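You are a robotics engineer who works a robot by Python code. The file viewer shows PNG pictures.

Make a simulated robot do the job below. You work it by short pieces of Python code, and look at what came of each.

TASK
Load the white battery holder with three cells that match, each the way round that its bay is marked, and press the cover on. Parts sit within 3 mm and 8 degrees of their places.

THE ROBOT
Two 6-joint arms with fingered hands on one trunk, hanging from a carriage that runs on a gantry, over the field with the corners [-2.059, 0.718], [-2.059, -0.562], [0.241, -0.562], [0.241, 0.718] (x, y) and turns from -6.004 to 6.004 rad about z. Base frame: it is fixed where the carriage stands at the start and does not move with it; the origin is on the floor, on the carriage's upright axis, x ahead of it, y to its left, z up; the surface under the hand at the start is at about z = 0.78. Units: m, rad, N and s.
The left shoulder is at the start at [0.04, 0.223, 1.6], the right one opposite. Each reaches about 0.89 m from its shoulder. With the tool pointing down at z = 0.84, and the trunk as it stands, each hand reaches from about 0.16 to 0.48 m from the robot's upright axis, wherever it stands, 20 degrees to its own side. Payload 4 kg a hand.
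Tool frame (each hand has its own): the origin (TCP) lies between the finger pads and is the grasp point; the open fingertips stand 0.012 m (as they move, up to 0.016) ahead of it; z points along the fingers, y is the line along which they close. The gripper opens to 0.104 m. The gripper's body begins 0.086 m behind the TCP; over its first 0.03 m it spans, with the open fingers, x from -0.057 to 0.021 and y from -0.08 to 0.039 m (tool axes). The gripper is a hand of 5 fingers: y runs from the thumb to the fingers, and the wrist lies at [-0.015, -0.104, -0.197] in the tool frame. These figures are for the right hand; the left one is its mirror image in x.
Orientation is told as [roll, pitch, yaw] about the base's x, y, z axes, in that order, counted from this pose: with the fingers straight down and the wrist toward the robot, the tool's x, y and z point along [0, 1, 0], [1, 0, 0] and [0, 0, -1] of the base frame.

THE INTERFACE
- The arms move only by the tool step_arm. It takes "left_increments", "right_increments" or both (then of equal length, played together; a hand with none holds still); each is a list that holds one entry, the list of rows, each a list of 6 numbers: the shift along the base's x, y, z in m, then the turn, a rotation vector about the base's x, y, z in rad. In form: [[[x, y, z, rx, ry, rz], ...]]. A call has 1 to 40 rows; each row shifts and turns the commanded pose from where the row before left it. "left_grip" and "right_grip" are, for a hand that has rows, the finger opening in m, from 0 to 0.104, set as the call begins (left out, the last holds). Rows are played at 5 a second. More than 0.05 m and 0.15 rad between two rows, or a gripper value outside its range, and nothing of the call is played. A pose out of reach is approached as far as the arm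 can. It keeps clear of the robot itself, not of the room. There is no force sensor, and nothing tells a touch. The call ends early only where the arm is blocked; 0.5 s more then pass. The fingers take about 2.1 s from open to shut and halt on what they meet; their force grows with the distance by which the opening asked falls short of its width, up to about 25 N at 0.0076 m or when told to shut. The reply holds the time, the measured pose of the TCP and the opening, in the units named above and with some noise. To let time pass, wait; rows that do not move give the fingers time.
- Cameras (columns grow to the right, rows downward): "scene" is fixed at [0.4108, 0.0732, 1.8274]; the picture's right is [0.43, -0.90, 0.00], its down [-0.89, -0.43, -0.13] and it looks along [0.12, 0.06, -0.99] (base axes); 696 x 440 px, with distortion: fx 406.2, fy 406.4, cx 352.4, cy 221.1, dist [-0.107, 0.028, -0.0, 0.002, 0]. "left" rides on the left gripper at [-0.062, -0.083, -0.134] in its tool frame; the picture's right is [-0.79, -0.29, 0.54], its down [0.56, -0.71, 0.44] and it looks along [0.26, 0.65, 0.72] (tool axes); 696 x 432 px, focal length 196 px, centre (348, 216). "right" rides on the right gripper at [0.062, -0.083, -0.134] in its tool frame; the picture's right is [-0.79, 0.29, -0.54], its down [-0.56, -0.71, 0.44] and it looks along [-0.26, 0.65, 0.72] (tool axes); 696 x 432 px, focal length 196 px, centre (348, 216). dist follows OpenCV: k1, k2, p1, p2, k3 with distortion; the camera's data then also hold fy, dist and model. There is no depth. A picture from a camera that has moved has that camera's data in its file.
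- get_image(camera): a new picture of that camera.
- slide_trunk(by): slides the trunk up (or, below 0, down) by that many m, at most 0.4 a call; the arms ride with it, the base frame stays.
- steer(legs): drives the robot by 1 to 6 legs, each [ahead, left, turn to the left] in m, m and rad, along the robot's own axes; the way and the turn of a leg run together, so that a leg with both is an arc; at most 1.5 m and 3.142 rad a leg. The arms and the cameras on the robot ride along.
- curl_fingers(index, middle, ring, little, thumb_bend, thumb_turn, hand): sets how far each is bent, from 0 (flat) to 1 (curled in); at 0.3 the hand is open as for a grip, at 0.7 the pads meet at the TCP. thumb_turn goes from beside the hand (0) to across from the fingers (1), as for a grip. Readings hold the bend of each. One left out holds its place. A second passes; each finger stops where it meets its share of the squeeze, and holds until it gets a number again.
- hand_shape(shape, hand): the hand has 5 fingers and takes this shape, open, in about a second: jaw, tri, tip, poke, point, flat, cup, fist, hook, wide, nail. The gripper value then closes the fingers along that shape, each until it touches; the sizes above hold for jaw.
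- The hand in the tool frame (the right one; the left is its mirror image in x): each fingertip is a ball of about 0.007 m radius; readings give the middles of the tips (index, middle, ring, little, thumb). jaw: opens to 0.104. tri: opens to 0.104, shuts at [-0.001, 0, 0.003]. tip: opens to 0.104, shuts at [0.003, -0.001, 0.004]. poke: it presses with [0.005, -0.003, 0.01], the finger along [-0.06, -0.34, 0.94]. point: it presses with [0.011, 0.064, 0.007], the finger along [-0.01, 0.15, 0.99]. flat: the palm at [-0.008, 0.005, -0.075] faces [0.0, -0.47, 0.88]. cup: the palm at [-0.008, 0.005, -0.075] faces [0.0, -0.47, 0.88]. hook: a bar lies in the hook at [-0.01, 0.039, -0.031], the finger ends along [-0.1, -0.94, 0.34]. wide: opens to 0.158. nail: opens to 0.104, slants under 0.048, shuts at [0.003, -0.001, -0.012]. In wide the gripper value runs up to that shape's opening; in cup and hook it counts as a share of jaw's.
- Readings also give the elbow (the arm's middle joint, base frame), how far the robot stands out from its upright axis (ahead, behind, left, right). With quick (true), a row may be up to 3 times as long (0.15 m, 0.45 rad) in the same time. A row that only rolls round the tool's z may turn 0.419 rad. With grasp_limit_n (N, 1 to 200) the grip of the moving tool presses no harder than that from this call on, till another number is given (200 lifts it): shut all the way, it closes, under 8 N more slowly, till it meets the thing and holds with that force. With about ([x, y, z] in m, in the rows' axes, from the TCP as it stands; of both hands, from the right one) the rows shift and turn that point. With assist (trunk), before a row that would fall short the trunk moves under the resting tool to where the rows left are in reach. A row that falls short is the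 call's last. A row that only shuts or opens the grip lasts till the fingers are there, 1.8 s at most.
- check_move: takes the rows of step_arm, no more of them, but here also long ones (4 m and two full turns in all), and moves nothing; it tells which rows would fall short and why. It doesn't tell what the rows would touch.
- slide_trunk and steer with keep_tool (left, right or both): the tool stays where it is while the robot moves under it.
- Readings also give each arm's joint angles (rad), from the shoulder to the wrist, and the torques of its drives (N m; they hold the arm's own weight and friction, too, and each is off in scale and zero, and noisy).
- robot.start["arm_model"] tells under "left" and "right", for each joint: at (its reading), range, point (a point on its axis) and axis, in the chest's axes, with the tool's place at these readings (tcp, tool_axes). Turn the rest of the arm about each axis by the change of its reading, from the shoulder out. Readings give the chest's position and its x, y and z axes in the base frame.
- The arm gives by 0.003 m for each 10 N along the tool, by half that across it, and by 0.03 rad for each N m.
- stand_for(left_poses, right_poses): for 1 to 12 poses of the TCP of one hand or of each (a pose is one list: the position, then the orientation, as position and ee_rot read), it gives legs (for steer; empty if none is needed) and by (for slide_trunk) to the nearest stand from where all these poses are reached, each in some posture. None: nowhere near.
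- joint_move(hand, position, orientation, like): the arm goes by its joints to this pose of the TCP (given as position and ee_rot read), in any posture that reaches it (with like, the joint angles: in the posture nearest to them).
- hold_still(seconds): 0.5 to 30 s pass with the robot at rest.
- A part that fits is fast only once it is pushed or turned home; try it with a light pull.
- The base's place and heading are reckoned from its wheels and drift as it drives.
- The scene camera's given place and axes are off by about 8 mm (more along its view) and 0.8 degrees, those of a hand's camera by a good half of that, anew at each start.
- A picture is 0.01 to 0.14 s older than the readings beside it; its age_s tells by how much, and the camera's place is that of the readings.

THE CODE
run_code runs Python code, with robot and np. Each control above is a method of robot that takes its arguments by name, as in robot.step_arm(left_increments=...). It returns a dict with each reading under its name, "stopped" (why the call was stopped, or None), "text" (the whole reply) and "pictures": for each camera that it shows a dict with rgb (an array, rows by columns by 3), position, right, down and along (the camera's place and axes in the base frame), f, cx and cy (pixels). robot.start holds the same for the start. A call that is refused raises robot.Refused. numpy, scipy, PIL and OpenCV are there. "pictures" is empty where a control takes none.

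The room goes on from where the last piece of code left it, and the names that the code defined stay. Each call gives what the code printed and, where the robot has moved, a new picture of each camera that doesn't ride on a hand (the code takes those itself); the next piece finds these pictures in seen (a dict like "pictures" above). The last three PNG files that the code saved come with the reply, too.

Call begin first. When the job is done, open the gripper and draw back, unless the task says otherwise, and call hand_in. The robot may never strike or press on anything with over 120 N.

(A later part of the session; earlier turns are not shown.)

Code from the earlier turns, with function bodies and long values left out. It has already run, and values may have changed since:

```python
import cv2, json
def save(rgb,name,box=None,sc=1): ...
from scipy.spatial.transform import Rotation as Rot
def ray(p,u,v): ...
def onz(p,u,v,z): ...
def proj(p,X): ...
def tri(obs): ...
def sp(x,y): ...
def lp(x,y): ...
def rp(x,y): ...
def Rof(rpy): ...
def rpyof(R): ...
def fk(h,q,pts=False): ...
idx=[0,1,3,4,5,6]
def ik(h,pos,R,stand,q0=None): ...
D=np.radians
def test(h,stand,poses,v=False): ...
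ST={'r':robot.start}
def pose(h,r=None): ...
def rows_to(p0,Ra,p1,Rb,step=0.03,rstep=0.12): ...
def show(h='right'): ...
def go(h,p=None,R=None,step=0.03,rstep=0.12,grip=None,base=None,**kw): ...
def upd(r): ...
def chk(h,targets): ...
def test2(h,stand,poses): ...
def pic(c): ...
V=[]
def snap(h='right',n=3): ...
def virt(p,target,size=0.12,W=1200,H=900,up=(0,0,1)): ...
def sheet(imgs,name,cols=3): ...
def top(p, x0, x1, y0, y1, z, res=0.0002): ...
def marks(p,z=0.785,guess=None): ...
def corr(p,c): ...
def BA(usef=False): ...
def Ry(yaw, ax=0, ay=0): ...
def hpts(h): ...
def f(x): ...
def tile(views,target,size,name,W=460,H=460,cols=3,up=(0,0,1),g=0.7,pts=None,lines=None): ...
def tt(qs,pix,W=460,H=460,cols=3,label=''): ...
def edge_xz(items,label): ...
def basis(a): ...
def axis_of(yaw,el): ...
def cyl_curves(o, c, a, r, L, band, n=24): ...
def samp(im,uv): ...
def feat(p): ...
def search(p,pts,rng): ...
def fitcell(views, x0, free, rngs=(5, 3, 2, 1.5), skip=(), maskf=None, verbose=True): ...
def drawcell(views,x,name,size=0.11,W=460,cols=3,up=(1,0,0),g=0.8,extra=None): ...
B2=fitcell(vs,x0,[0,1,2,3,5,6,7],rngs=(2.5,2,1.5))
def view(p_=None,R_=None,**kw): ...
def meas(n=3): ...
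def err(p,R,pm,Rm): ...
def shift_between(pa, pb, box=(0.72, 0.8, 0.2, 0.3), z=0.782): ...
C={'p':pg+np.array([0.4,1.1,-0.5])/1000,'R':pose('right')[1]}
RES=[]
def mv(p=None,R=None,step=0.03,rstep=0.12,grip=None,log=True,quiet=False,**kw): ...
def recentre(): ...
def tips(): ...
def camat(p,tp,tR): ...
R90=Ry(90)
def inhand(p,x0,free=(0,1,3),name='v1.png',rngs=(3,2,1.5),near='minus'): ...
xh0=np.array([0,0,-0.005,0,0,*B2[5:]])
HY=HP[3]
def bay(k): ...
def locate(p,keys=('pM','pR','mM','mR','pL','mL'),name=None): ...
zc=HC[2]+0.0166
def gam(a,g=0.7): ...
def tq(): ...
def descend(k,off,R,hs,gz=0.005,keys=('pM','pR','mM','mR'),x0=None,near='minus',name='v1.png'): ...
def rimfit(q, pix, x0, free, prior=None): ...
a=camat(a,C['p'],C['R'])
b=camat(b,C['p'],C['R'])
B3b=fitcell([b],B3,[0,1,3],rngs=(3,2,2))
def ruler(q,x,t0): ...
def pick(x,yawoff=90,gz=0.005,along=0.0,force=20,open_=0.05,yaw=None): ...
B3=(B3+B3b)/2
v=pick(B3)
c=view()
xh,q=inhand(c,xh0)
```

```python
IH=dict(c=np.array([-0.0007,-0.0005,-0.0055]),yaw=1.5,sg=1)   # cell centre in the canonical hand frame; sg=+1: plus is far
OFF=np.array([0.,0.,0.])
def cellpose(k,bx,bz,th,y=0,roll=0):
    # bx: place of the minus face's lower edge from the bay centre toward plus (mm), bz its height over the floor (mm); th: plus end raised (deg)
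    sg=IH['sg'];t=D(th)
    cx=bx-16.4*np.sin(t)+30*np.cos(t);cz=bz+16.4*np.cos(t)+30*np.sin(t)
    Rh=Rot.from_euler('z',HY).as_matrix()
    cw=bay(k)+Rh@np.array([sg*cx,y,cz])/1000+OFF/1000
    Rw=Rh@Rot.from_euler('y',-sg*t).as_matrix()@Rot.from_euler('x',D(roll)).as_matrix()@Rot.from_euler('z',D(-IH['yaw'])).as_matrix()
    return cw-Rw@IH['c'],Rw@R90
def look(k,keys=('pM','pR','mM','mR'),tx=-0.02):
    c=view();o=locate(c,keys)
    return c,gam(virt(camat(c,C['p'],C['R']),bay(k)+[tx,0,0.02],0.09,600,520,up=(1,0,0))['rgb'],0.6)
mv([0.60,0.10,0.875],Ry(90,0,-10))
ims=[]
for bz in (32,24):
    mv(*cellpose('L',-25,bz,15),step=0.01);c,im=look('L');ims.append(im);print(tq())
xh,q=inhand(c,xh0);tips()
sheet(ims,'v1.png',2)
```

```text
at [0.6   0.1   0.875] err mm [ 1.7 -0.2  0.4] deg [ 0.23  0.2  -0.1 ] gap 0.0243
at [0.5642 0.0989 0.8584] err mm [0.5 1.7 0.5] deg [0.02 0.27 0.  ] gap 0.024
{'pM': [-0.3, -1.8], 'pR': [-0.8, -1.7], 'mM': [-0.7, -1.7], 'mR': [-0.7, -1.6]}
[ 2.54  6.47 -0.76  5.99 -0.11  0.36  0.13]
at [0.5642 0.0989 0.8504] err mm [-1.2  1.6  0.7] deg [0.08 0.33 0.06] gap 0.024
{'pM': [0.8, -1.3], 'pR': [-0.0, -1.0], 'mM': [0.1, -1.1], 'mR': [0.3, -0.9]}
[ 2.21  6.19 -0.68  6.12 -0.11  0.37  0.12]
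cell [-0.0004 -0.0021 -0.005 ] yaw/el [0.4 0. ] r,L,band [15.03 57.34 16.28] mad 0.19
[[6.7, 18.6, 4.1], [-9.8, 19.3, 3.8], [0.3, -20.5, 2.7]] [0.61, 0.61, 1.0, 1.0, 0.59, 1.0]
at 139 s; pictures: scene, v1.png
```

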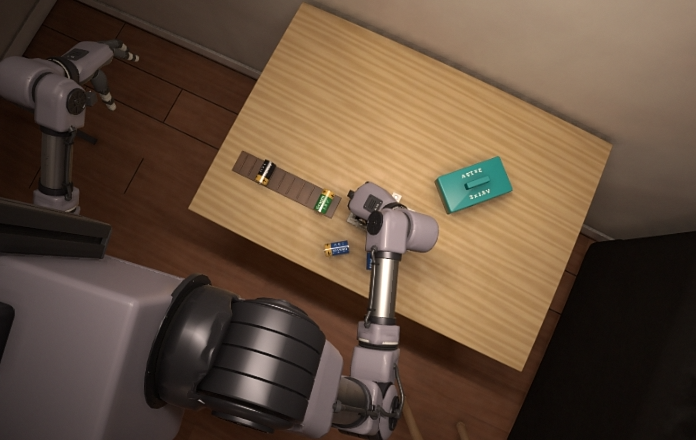

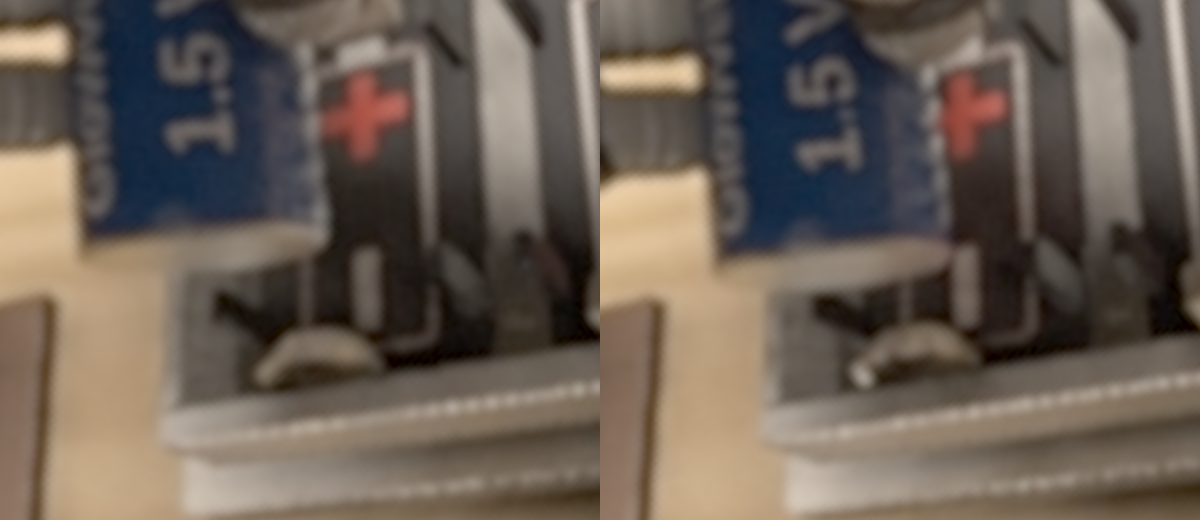

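```python
IH.update(c=np.array([-0.0005,-0.001,-0.0063]),yaw=1.0);OFF[:]=[0,-1.0,0]
ims=[]
for bx,bz in [(-25,18),(-25,13),(-26.5,13),(-28,13),(-29.5,13),(-31,13)]:
    mv(*cellpose('L',bx,bz,15),step=0.003,log=False);c,im=look('L');ims.append(im);print('  ',bx,bz,tq())
sheet(ims,'v1.png',3)
```

```text
at [0.5638 0.0984 0.8451] err mm [ 0.5  0.4 -1.5] deg [0.15 0.33 0.21] gap 0.0239
{'pM': [0.7, -0.6], 'pR': [-0.0, -0.8], 'mM': [0.2, -0.6], 'mR': [0.1, -0.7]}
   -25 18 [ 2.31  5.62 -0.68  6.05 -0.08  0.35  0.13]
at [0.5638 0.0984 0.8401] err mm [-0.4 -0.2  0.2] deg [0.2  0.27 0.15] gap 0.0239
{'pM': [0.7, -0.8], 'pR': [-0.1, -0.8], 'mM': [0.1, -0.7], 'mR': [-1.0, -1.1]}
   -25 13 [ 2.24  5.76 -0.67  6.11 -0.09  0.33  0.12]
at [0.5623 0.0984 0.8401] err mm [-0.   0.4 -0.4] deg [0.2  0.27 0.15] gap 0.0239
{'pM': [0.5, -0.3], 'pR': [-0.5, -0.3], 'mM': [-0.2, -0.2], 'mR': [0.0, -0.2]}
   -26.5 13 [ 2.39  5.45 -0.64  5.97 -0.06  0.33  0.12]
at [0.5608 0.0984 0.8401] err mm [-0.1  0.5  1.6] deg [0.2  0.27 0.15] gap 0.0239
{'pM': [0.2, -1.0], 'pR': [-1.0, -0.7], 'mM': [-0.7, -0.9], 'mR': [-0.0, -0.7]}
   -28 13 [ 2.26  6.21 -0.7   6.05 -0.09  0.34  0.12]
at [0.5593 0.0984 0.8401] err mm [-0.1  1.5  1.4] deg [0.2  0.27 0.15] gap 0.0239
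{'pM': [0.5, -1.4], 'pR': [-0.6, -1.1], 'mM': [-0.3, -1.2], 'mR': [0.5, -1.1]}
   -29.5 13 [ 2.15  5.7  -0.66  6.01 -0.08  0.34  0.12]
at [0.5578 0.0984 0.8401] err mm [ 0.8  0.7 -0. ] deg [0.03 0.27 0.21] gap 0.0239
{'pM': [-0.2, -0.9], 'pR': [-1.2, -0.8], 'mM': [-1.0, -0.8], 'mR': [-0.0, -0.6]}
   -31 13 [ 0.64  6.14 -0.58  5.05 -0.15 -0.19  0.21]
at 145 s; pictures: scene, v1.png
```

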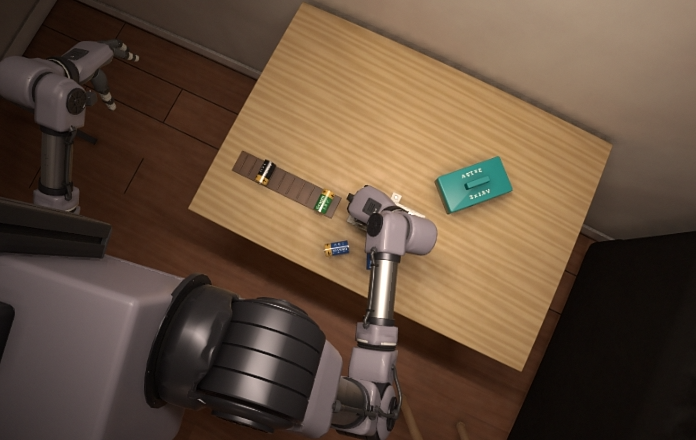

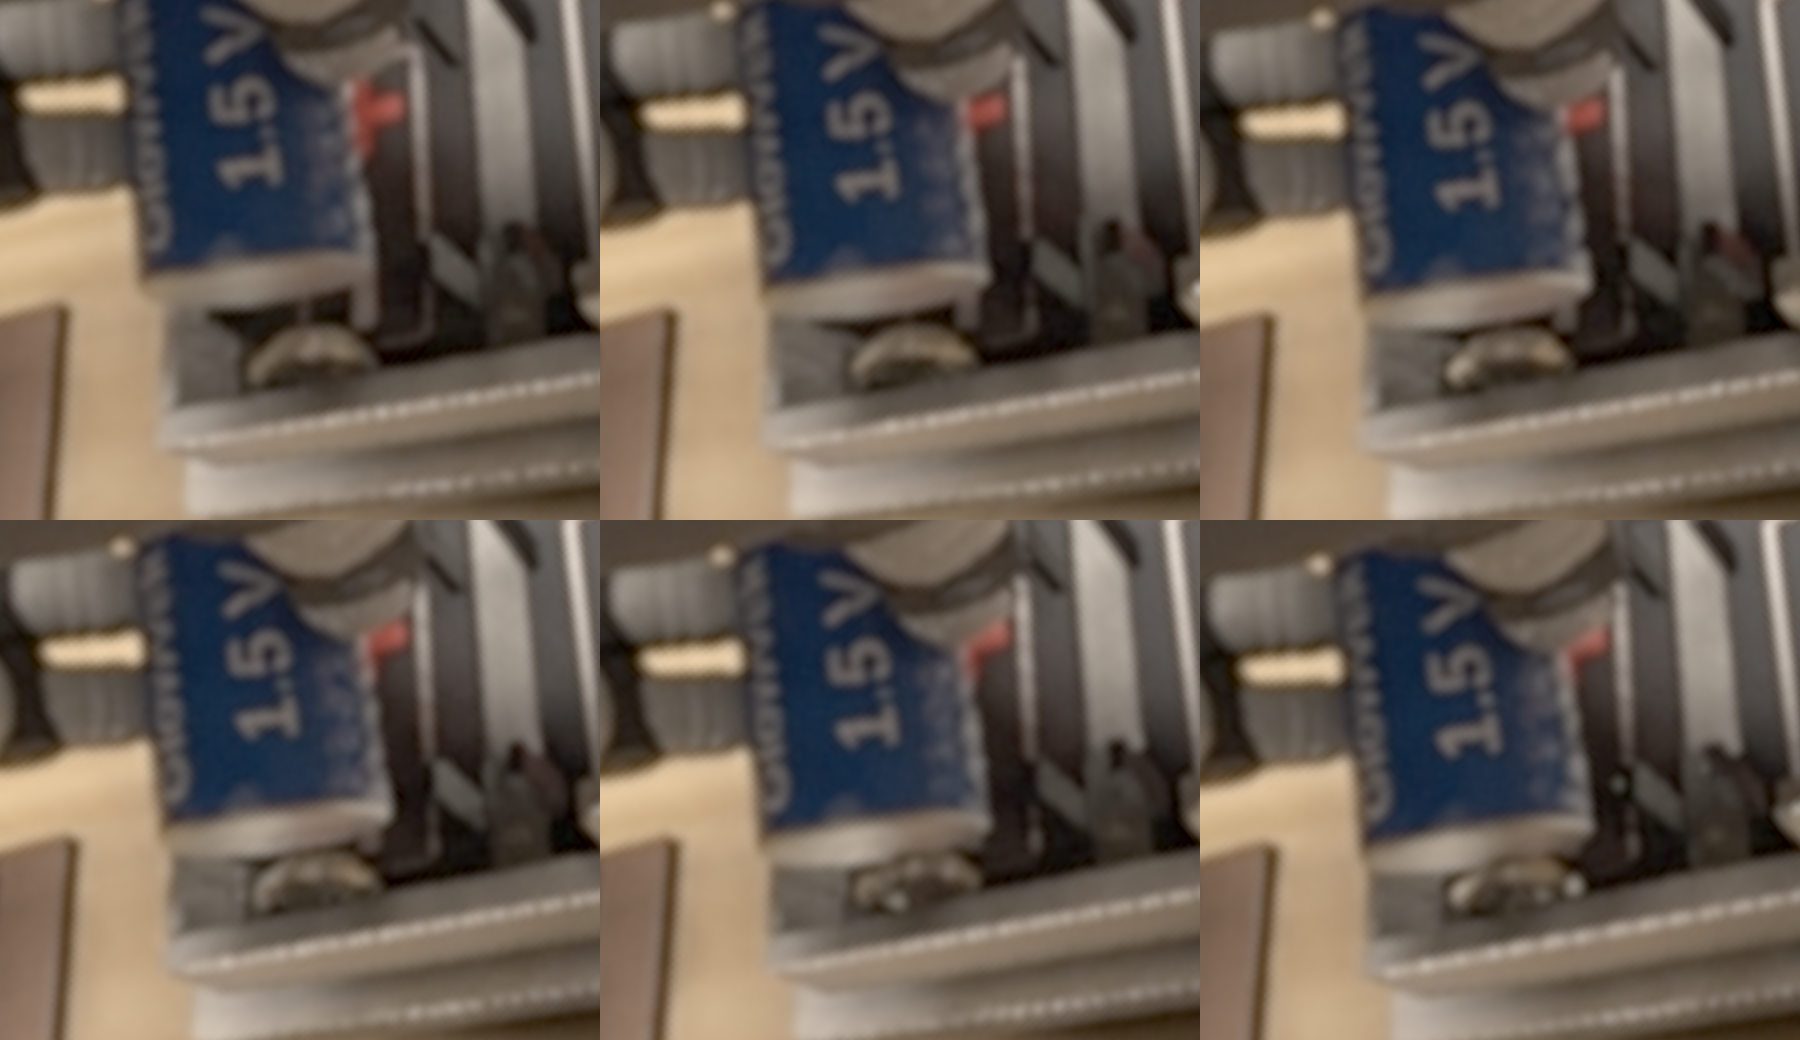

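```python
def bxof(th,bz,xc=-31.6,zc_=21): return xc+(zc_-bz)*np.tan(D(th))
ims=[]
for th,bz in [(12,12),(9,11),(6,10),(3,9),(1,8),(0,6)]:
    mv(*cellpose('L',bxof(th,bz),bz,th),step=0.002,rstep=0.02,log=False);c,im=look('L');ims.append(im);t=tq();print('  ',th,bz,t)
    if t[3]<4.6: break
sheet(ims,'v1.png',3);tips()
```

```text
at [0.5607 0.0984 0.8378] err mm [-1.6 -1.6 -0. ] deg [-0.04  0.02  0.1 ] gap 0.024
{'pM': [0.4, -0.1], 'pR': [-0.5, -0.0], 'mM': [-0.1, -0.3], 'mR': [-1.6, -0.4]}
   12 12 [ 2.31  5.63 -0.62  5.9  -0.05  0.26  0.11]
at [0.5618 0.0984 0.8355] err mm [1.  0.6 0.7] deg [ 0.19 -0.06 -0.12] gap 0.024
{'pM': [0.0, -0.6], 'pR': [0.2, -0.7], 'mM': [0.6, -0.6], 'mR': [-1.6, -1.2]}
   9 11 [ 2.82  5.88 -0.65  6.   -0.06  0.27  0.12]
at [0.5628 0.0984 0.8331] err mm [-0.2  1.2  0.1] deg [ 0.01  0.04 -0.11] gap 0.0237
{'pM': [-0.2, -1.1], 'pR': [0.0, -1.2], 'mM': [0.9, -1.0], 'mR': [-0.1, -1.1]}
   6 10 [ 2.93  6.18 -0.72  5.74 -0.02  0.13  0.13]
at [0.5636 0.0984 0.8306] err mm [0.  0.6 0.7] deg [ 0.   -0.09 -0.16] gap 0.0237
{'pM': [-1.0, -1.2], 'mM': [-1.3, -1.1], 'mR': [-0.8, -0.8]}
   3 9 [ 3.4   6.32 -0.63  5.12  0.04 -0.04  0.14]
at [0.564  0.0984 0.8285] err mm [0.7 0.8 0.9] deg [ 0.21 -0.09 -0.1 ] gap 0.0237
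{'pM': [-0.8, -0.9], 'mM': [-1.7, -0.7], 'mR': [-1.1, -0.3]}
   1 8 [ 2.39  6.02 -0.68  3.71 -0.45 -0.19  0.08]
[[6.7, 18.6, 4.1], [-9.8, 19.3, 3.8], [0.8, -21.0, 3.2]] [0.61, 0.61, 1.0, 1.0, 0.59, 1.0]
at 152 s; pictures: scene, v1.png
```

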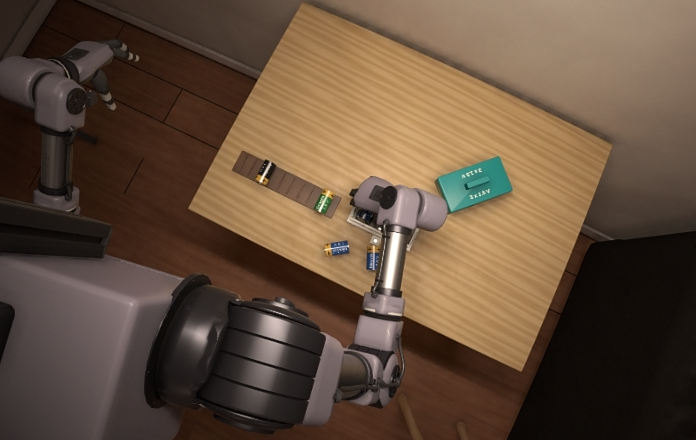

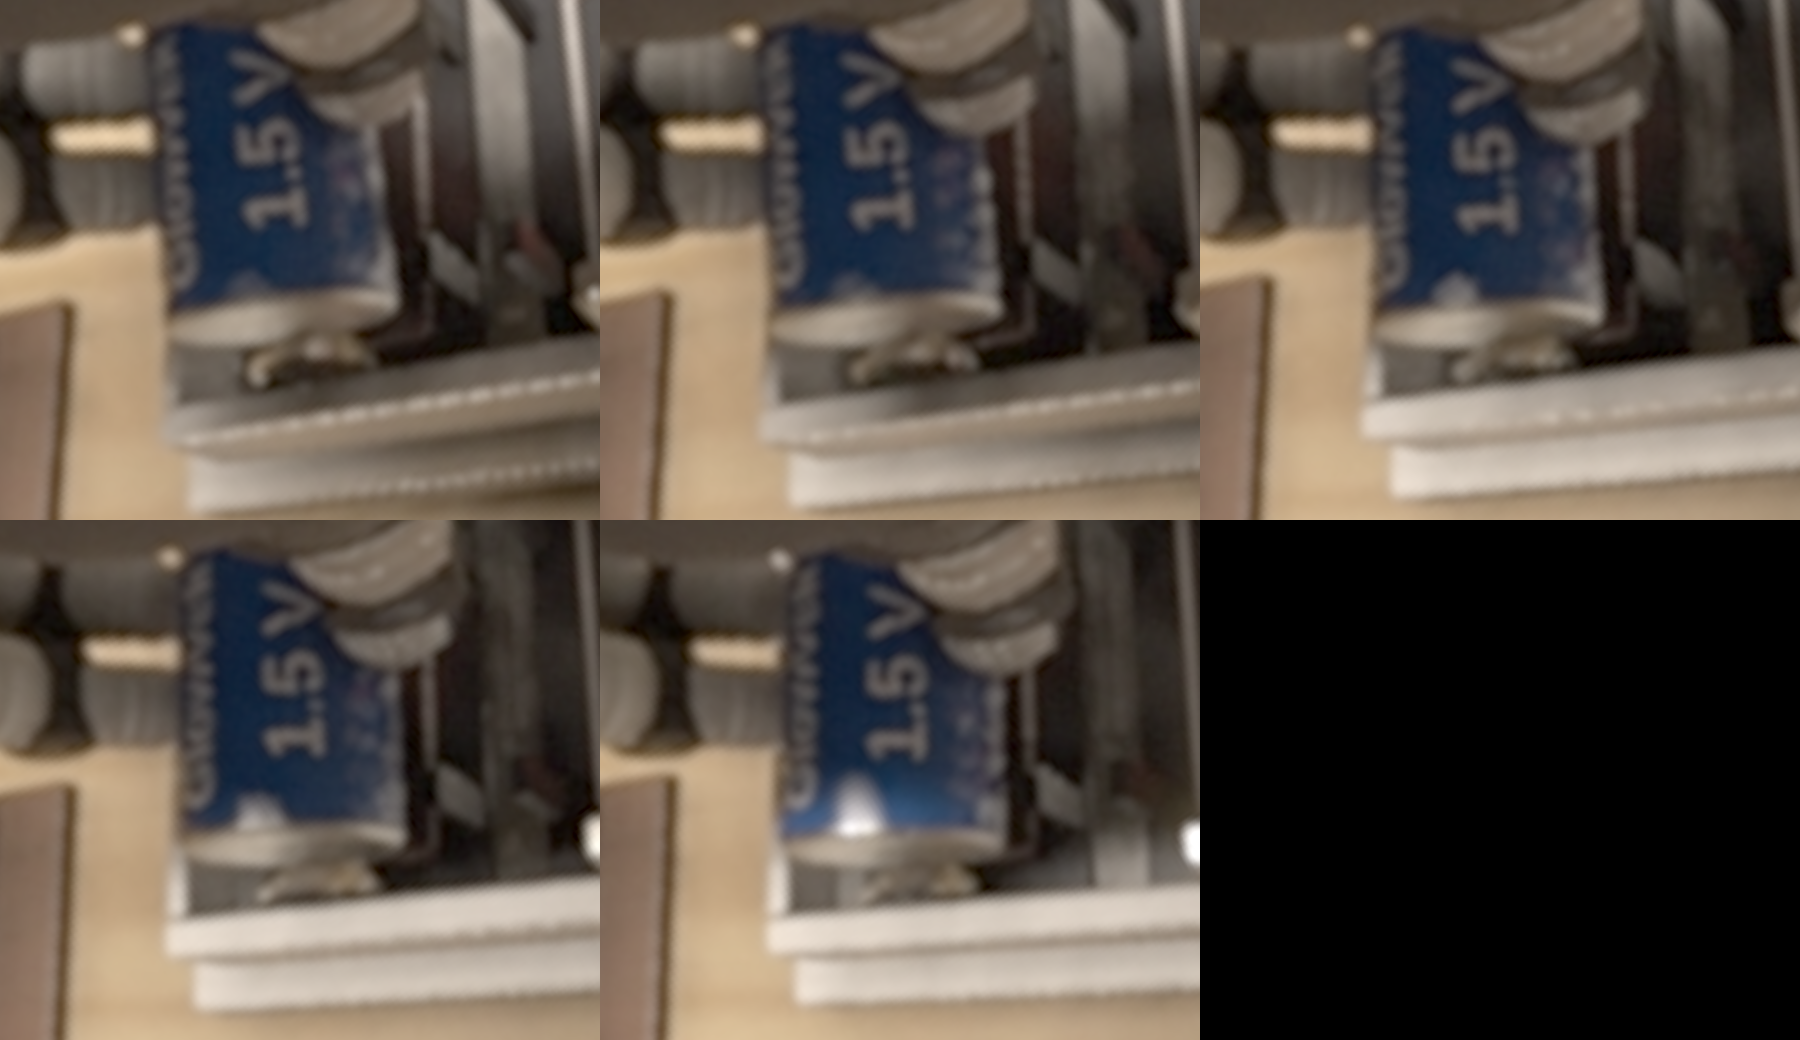

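```python
Rc=Rot.from_euler('z',0.187).as_matrix()
def jac(q):
    J=np.zeros((6,6));p0,Ra=fk('right',q)
    for k,i in enumerate(idx):
        q2=np.array(q,float);q2[i]+=1e-5;p1,Rb=fk('right',q2)
        J[:3,k]=Rc@(p1-p0)/1e-5;J[3:,k]=Rc@Rot.from_matrix(Rb@Ra.T).as_rotvec()/1e-5
    return J
def wrench(dt,q=None):
    q=ST['r']['right_joint angles'] if q is None else q
    J=jac(q);dt=np.array(dt)[idx];sg=np.array([0.25,0.35,0.15,0.04,0.04,0.03])
    A=np.vstack([-J.T/sg[:,None],np.c_[np.zeros((3,3)),np.eye(3)/0.2]])
    w=np.linalg.lstsq(A,np.r_[dt/sg,0,0,0],rcond=None)[0];return np.round(w[:3],1),np.round(w[3:],2)
def tqm(n=4):
    T=[]
    for i in range(n): T.append(upd(robot.hold_still(seconds=0.5))['right_joint torques'])
    return np.mean(T,0)
t=tqm();print(t)
free=np.array([4.4,5.8,-0.7,5.95,0,0.12,0.13])
print('now',wrench(t-free))
print('th3',wrench(np.array([3.4,6.32,-0.63,5.12,0.04,-0.04,0.14])-[4.0,5.8,-0.7,5.95,-0.02,0.17,0.13]))
for x in ([3.02,6.09,-0.68,5.03,0.05,-0.3,0.17],[2.07,6.16,-0.67,3.83,-0.27,-0.39,0.1],[1.01,5.21,-0.73,1.54,-0.62,0.18,0.]): print('first try',wrench(np.array(x)-free))
q15=ik('right',*cellpose('L',-31,13,15),(0.214,0.3177,0.187,1.4207),q0=ST['r']['right_joint angles'])[0]
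print('slide',wrench(np.array([0.64,6.14,-0.58,5.05,-0.15,-0.19,0.21])-[2.2,5.8,-0.66,6.02,-0.08,0.34,0.12],q15))
save(pic('left')['rgb'],'v2.png',None,2)
```

```text
[ 2.44    6.245  -0.69    3.72   -0.4225 -0.1775  0.085 ]
now (array([0.5, 1.4, 6. ]), array([-0.16, -0.08, -0.05]))
th3 (array([0.2, 0.8, 1.7]), array([-0.27, -0.14, -0.08]))
first try (array([1.6, 0.7, 1.4]), array([-0.17, -0.04, -0.03]))
first try (array([1.5, 1.3, 5.1]), array([-0.18, -0.05, -0.07]))
first try (array([-1. , -0.1, 15.2]), array([-0.21, -0.03,  0.01]))
slide (array([2.1, 1.3, 0.8]), array([-0.06, -0.02,  0.  ]))
at 154 s; pictures: scene, v2.png
```

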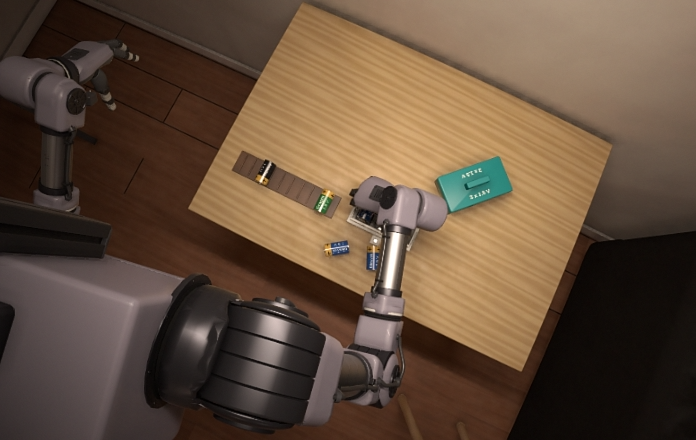

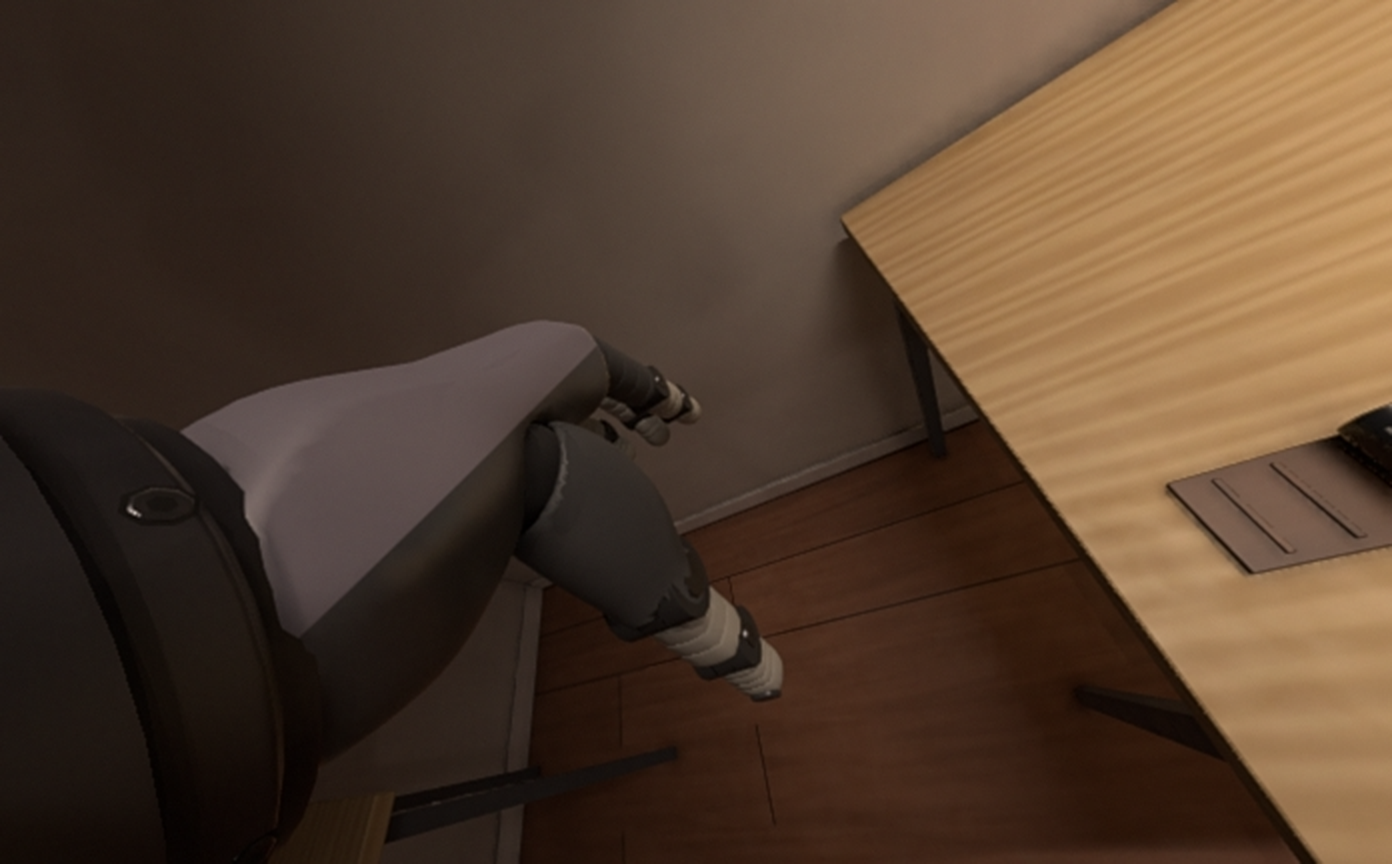

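```python
def canon(p,size=0.07,W=450,H=450,t=(-0.018,0,-0.005)): return gam(virt(camat(p,[0,0,0],R90),t,size,W,H,up=(1,0,0))['rgb'],0.6)
def grid(im,n=50):
    im=np.ascontiguousarray(np.clip(im,0,255).astype(np.uint8))
    for y in range(0,im.shape[0],n):
        for x in range(0,im.shape[1],n): cv2.circle(im,(x,y),1,(0,255,0),-1)
    return im
sheet([grid(canon(v),25) for v in (V[-9],V[-6],V[-5],V[-3],V[-2],V[-1])],'v1.png',3)
```

```text
at 154 s; pictures: v1.png
```

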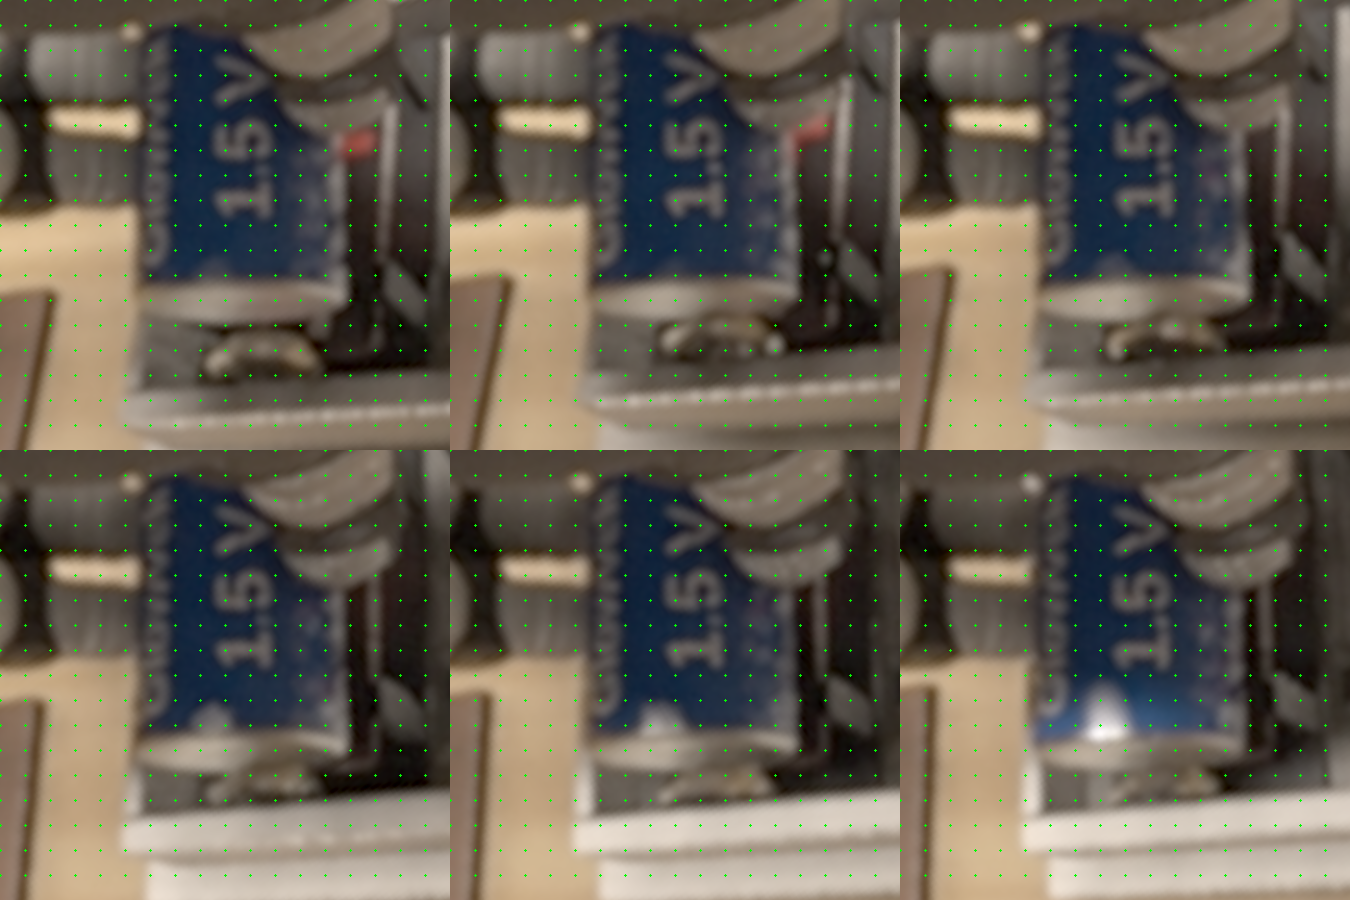

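```python
ims=[]
for dx in (1,2,3):
    mv(*cellpose('L',bxof(1,8)-dx,8,1),step=0.001,log=False);c,im=look('L');ims+=[im];t=tqm(2);w=wrench(t-free);print('  ',dx,t,w)
    if w[0][2]<3 and dx>0: pass
sheet(ims+[grid(canon(v,W=600,H=520),25) for v in V[-3:]],'v1.png',3);tips()
```

```text
at [0.563  0.0984 0.8285] err mm [1.6 0.8 0.9] deg [ 0.15 -0.03 -0.05] gap 0.0237
{'pM': [-1.8, -1.1], 'mM': [-2.6, -0.8], 'mR': [-1.9, -0.3]}
   1 [ 2.49   6.23  -0.635  4.165 -0.24  -0.305  0.12 ] (array([1.2, 1.3, 4.1]), array([-0.17, -0.06, -0.05]))
at [0.562  0.0984 0.8285] err mm [2.4 0.9 1. ] deg [ 0.15 -0.09 -0.05] gap 0.0237
{'pM': [-2.5, -1.1], 'mM': [-3.1, -0.8], 'mR': [-2.7, -0.3]}
   2 [ 1.28   5.595 -0.655  3.47  -0.075 -0.655  0.16 ] (array([2.7, 0.5, 5.8]), array([-0.16, -0.08, -0.08]))
at [0.561  0.0984 0.8285] err mm [3.2 0.8 1. ] deg [ 0.15 -0.09 -0.16] gap 0.0237
{'pM': [-3.3, -1.0], 'mM': [-3.5, -0.8], 'mR': [-3.1, -0.3]}
   3 [ 0.935  5.875 -0.67   3.715  0.005 -0.995  0.225] (array([4.2, 1.2, 3.6]), array([-0.16, -0.1 , -0.09]))
[[6.7, 18.6, 4.1], [-9.8, 19.3, 3.8], [0.8, -21.0, 3.2]] [0.61, 0.61, 1.0, 1.0, 0.59, 1.0]
at 160 s; pictures: scene, v1.png
```

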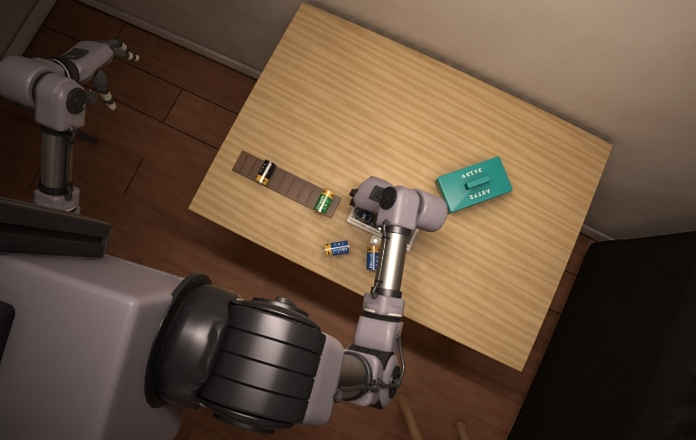

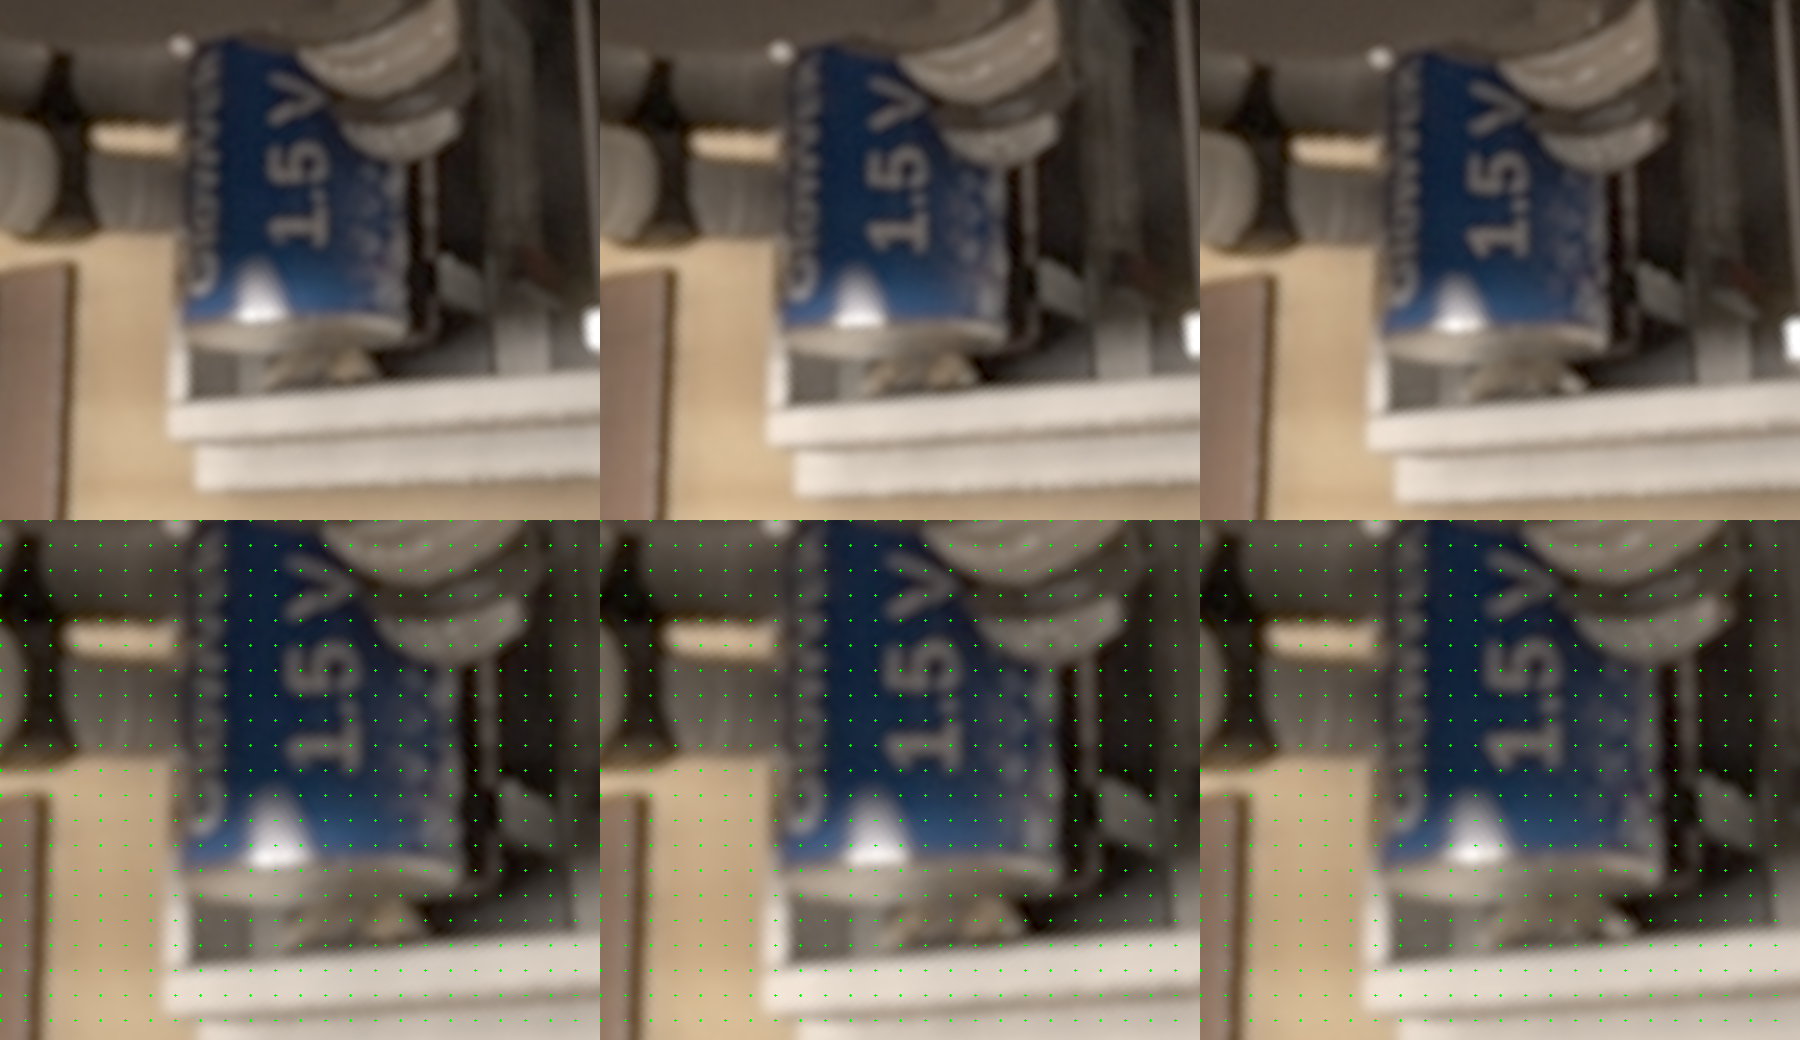

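```python
mv(*cellpose('L',bxof(3,9),9,3),step=0.002,rstep=0.02,log=False);print(wrench(tq()-free))
ims=[]
for th,bz in [(6,6),(8,4),(9,2.5)]:
    mv(*cellpose('L',bxof(th,bz,-31.3),bz,th),step=0.002,rstep=0.02,log=False);c,im=look('L');ims.append(im);t=tqm(2)
    fr=free+np.array([-2.1,0,0.02,0.07,-0.08,0.22,0])*th/15;w=wrench(t-fr);print('  ',th,bz,t,w)
    if w[0][2]>8: break
sheet(ims+[grid(canon(v,W=600,H=520),25) for v in V[-len(ims):]],'v1.png',3);tips()
```

```text
at [0.5636 0.0984 0.8306] err mm [ 0.7  0.8 -0.9] deg [0.12 0.13 0.01] gap 0.0236
(array([3.7, 1.5, 0.2]), array([-0.2 ,  0.3 ,  0.07]))
at [0.5635 0.0984 0.8291] err mm [0.8 0.7 0.5] deg [ 0.19  0.55 -0.11] gap 0.0236
{'pM': [-1.1, -0.7], 'mM': [-0.8, -0.7], 'mR': [-1.0, -0.2]}
   6 6 [ 2.01   6.3   -0.65   4.135 -0.365 -0.155  0.08 ] (array([0.5, 1.3, 4.5]), array([-0.13, -0.08, -0.1 ]))
at [0.5634 0.0984 0.828 ] err mm [ 0.4 -0.9  2.6] deg [ 0.44  0.14 -0.11] gap 0.0236
{'pM': [-1.3, -1.0], 'mM': [0.1, -0.9], 'mR': [-2.0, -0.4]}
   8 4 [ 1.52   6.035 -0.64   4.01  -0.365  0.005  0.075] (array([0.4, 0.9, 5.5]), array([-0.12,  0.06, -0.02]))
at [0.5635 0.0984 0.827 ] err mm [0.3 0.  2. ] deg [ 0.07  0.12 -0.23] gap 0.0235
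{'pM': [-0.5, -0.5], 'mM': [0.4, -0.4], 'mR': [-2.2, -0.4]}
   9 2.5 [ 2.01   5.93  -0.58   4.195 -0.335  0.065  0.065] (array([-0.5,  0.5,  5.3]), array([-0.07, -0.07, -0.09]))
[[6.7, 18.6, 4.1], [-9.8, 19.3, 3.8], [0.5, -20.5, 3.2]] [0.61, 0.61, 1.0, 1.0, 0.6, 1.0]
at 167 s; pictures: scene, v1.png
```

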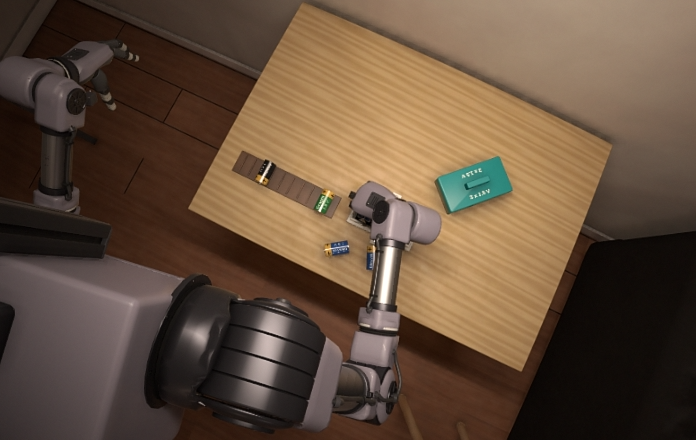

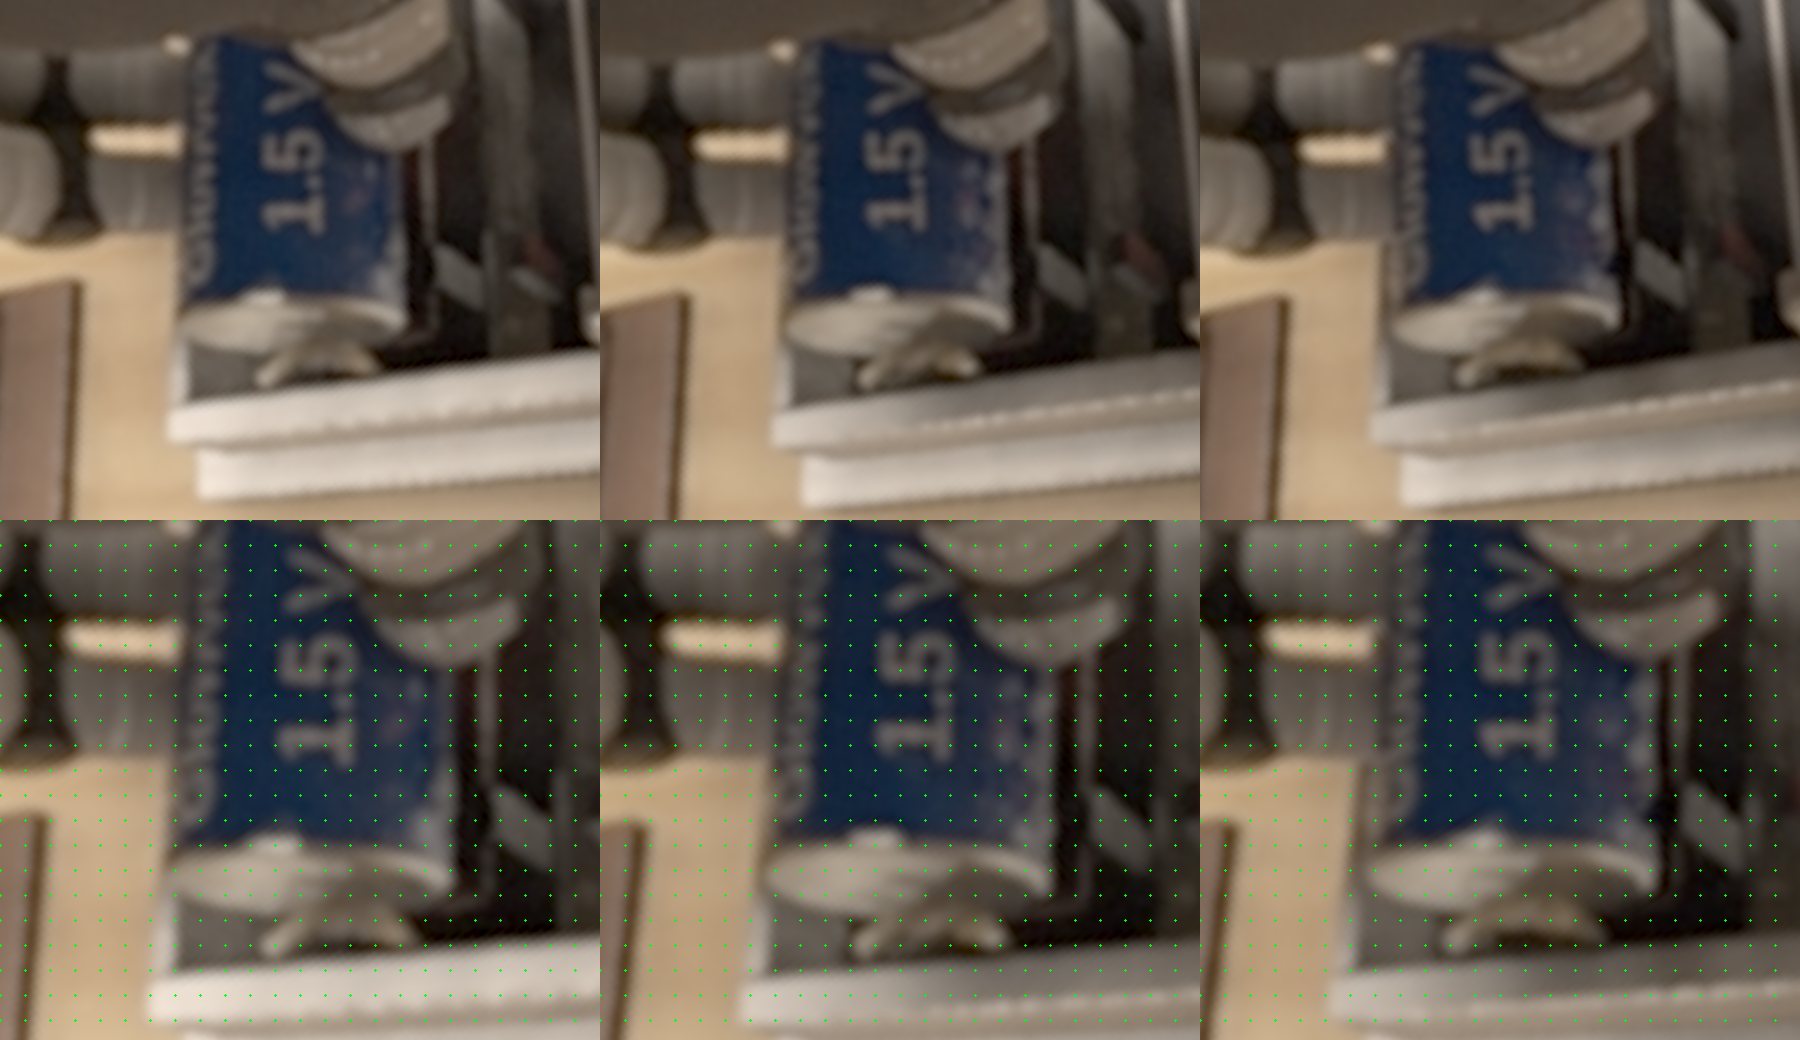

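```python
mv(grip=0.036,log=False);mv(grip=0.044,log=False);tips()
mv(C['p']+[0,0,0.035],step=0.007,log=False)
mv([0.60,0.10,0.865],Ry(90));a=view();locate(a,('pM','pR','mM','mR'));a=camat(a,C['p'],C['R'])
mv([0.655,0.10,0.85],Ry(90));b=view();locate(b,('pM','pR','mM','mR'));b=camat(b,C['p'],C['R'])
mv([0.655,0.03,0.85],Ry(90));c=view();locate(c,('pM','pR','mM','mR'));c=camat(c,C['p'],C['R'])
x=fitcell([a,b,c],[*bay('L')[:2],zc+0.006,HY,D(4),*B2[5:]],[0,1,2,3,4],rngs=(4,3,2))
print('rel',(x[:3]-bay('L'))*1000)
drawcell([a,b,c],x,'v1.png',size=0.1,W=600)
```

```text
at [0.5635 0.0984 0.827 ] err mm [0.1 0.2 0.8] deg [ 0.07  0.12 -0.17] gap 0.0366
at [0.5635 0.0984 0.827 ] err mm [0.1 0.2 0.8] deg [ 0.07  0.12 -0.17] gap 0.0437
[[7.2, 28.7, 4.2], [-9.8, 29.1, 4.1], [0.0, -30.3, 2.8]] [0.53, 0.53, 0.95, 0.97, 0.54, 1.0]
at [0.5635 0.0984 0.862 ] err mm [-1.4  0.3  0.7] deg [ 0.07  0.12 -0.23] gap 0.0439
at [0.6   0.1   0.865] err mm [ 0.9 -0.7  1. ] deg [-0.06  0.17  0.18] gap 0.0439
{'pM': [-1.5, 0.5], 'pR': [-2.1, 0.6], 'mM': [-4.7, -0.1], 'mR': [-1.6, 0.8]}
at [0.655 0.1   0.85 ] err mm [1.1 0.9 0.7] deg [0.06 0.17 0.18] gap 0.0439
{'pM': [-0.2, -0.2], 'pR': [-0.5, 0.1], 'mM': [-0.4, -0.3], 'mR': [-0.2, 0.3]}
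at [0.655 0.03  0.85 ] err mm [ 1.6 -1.5  1.6] deg [-0.06  0.06  0.18] gap 0.0439
{'pM': [-0.7, 1.5], 'pR': [-0.9, 1.4], 'mM': [-0.8, 1.3], 'mR': [-0.8, 1.5]}
cell [0.5632 0.0993 0.8173] yaw/el [-1.2  3.6] r,L,band [15.03 57.34 16.28] mad 0.45
rel [-2.0638  0.9524 20.0527]
at 175 s; pictures: scene, v1.png
```

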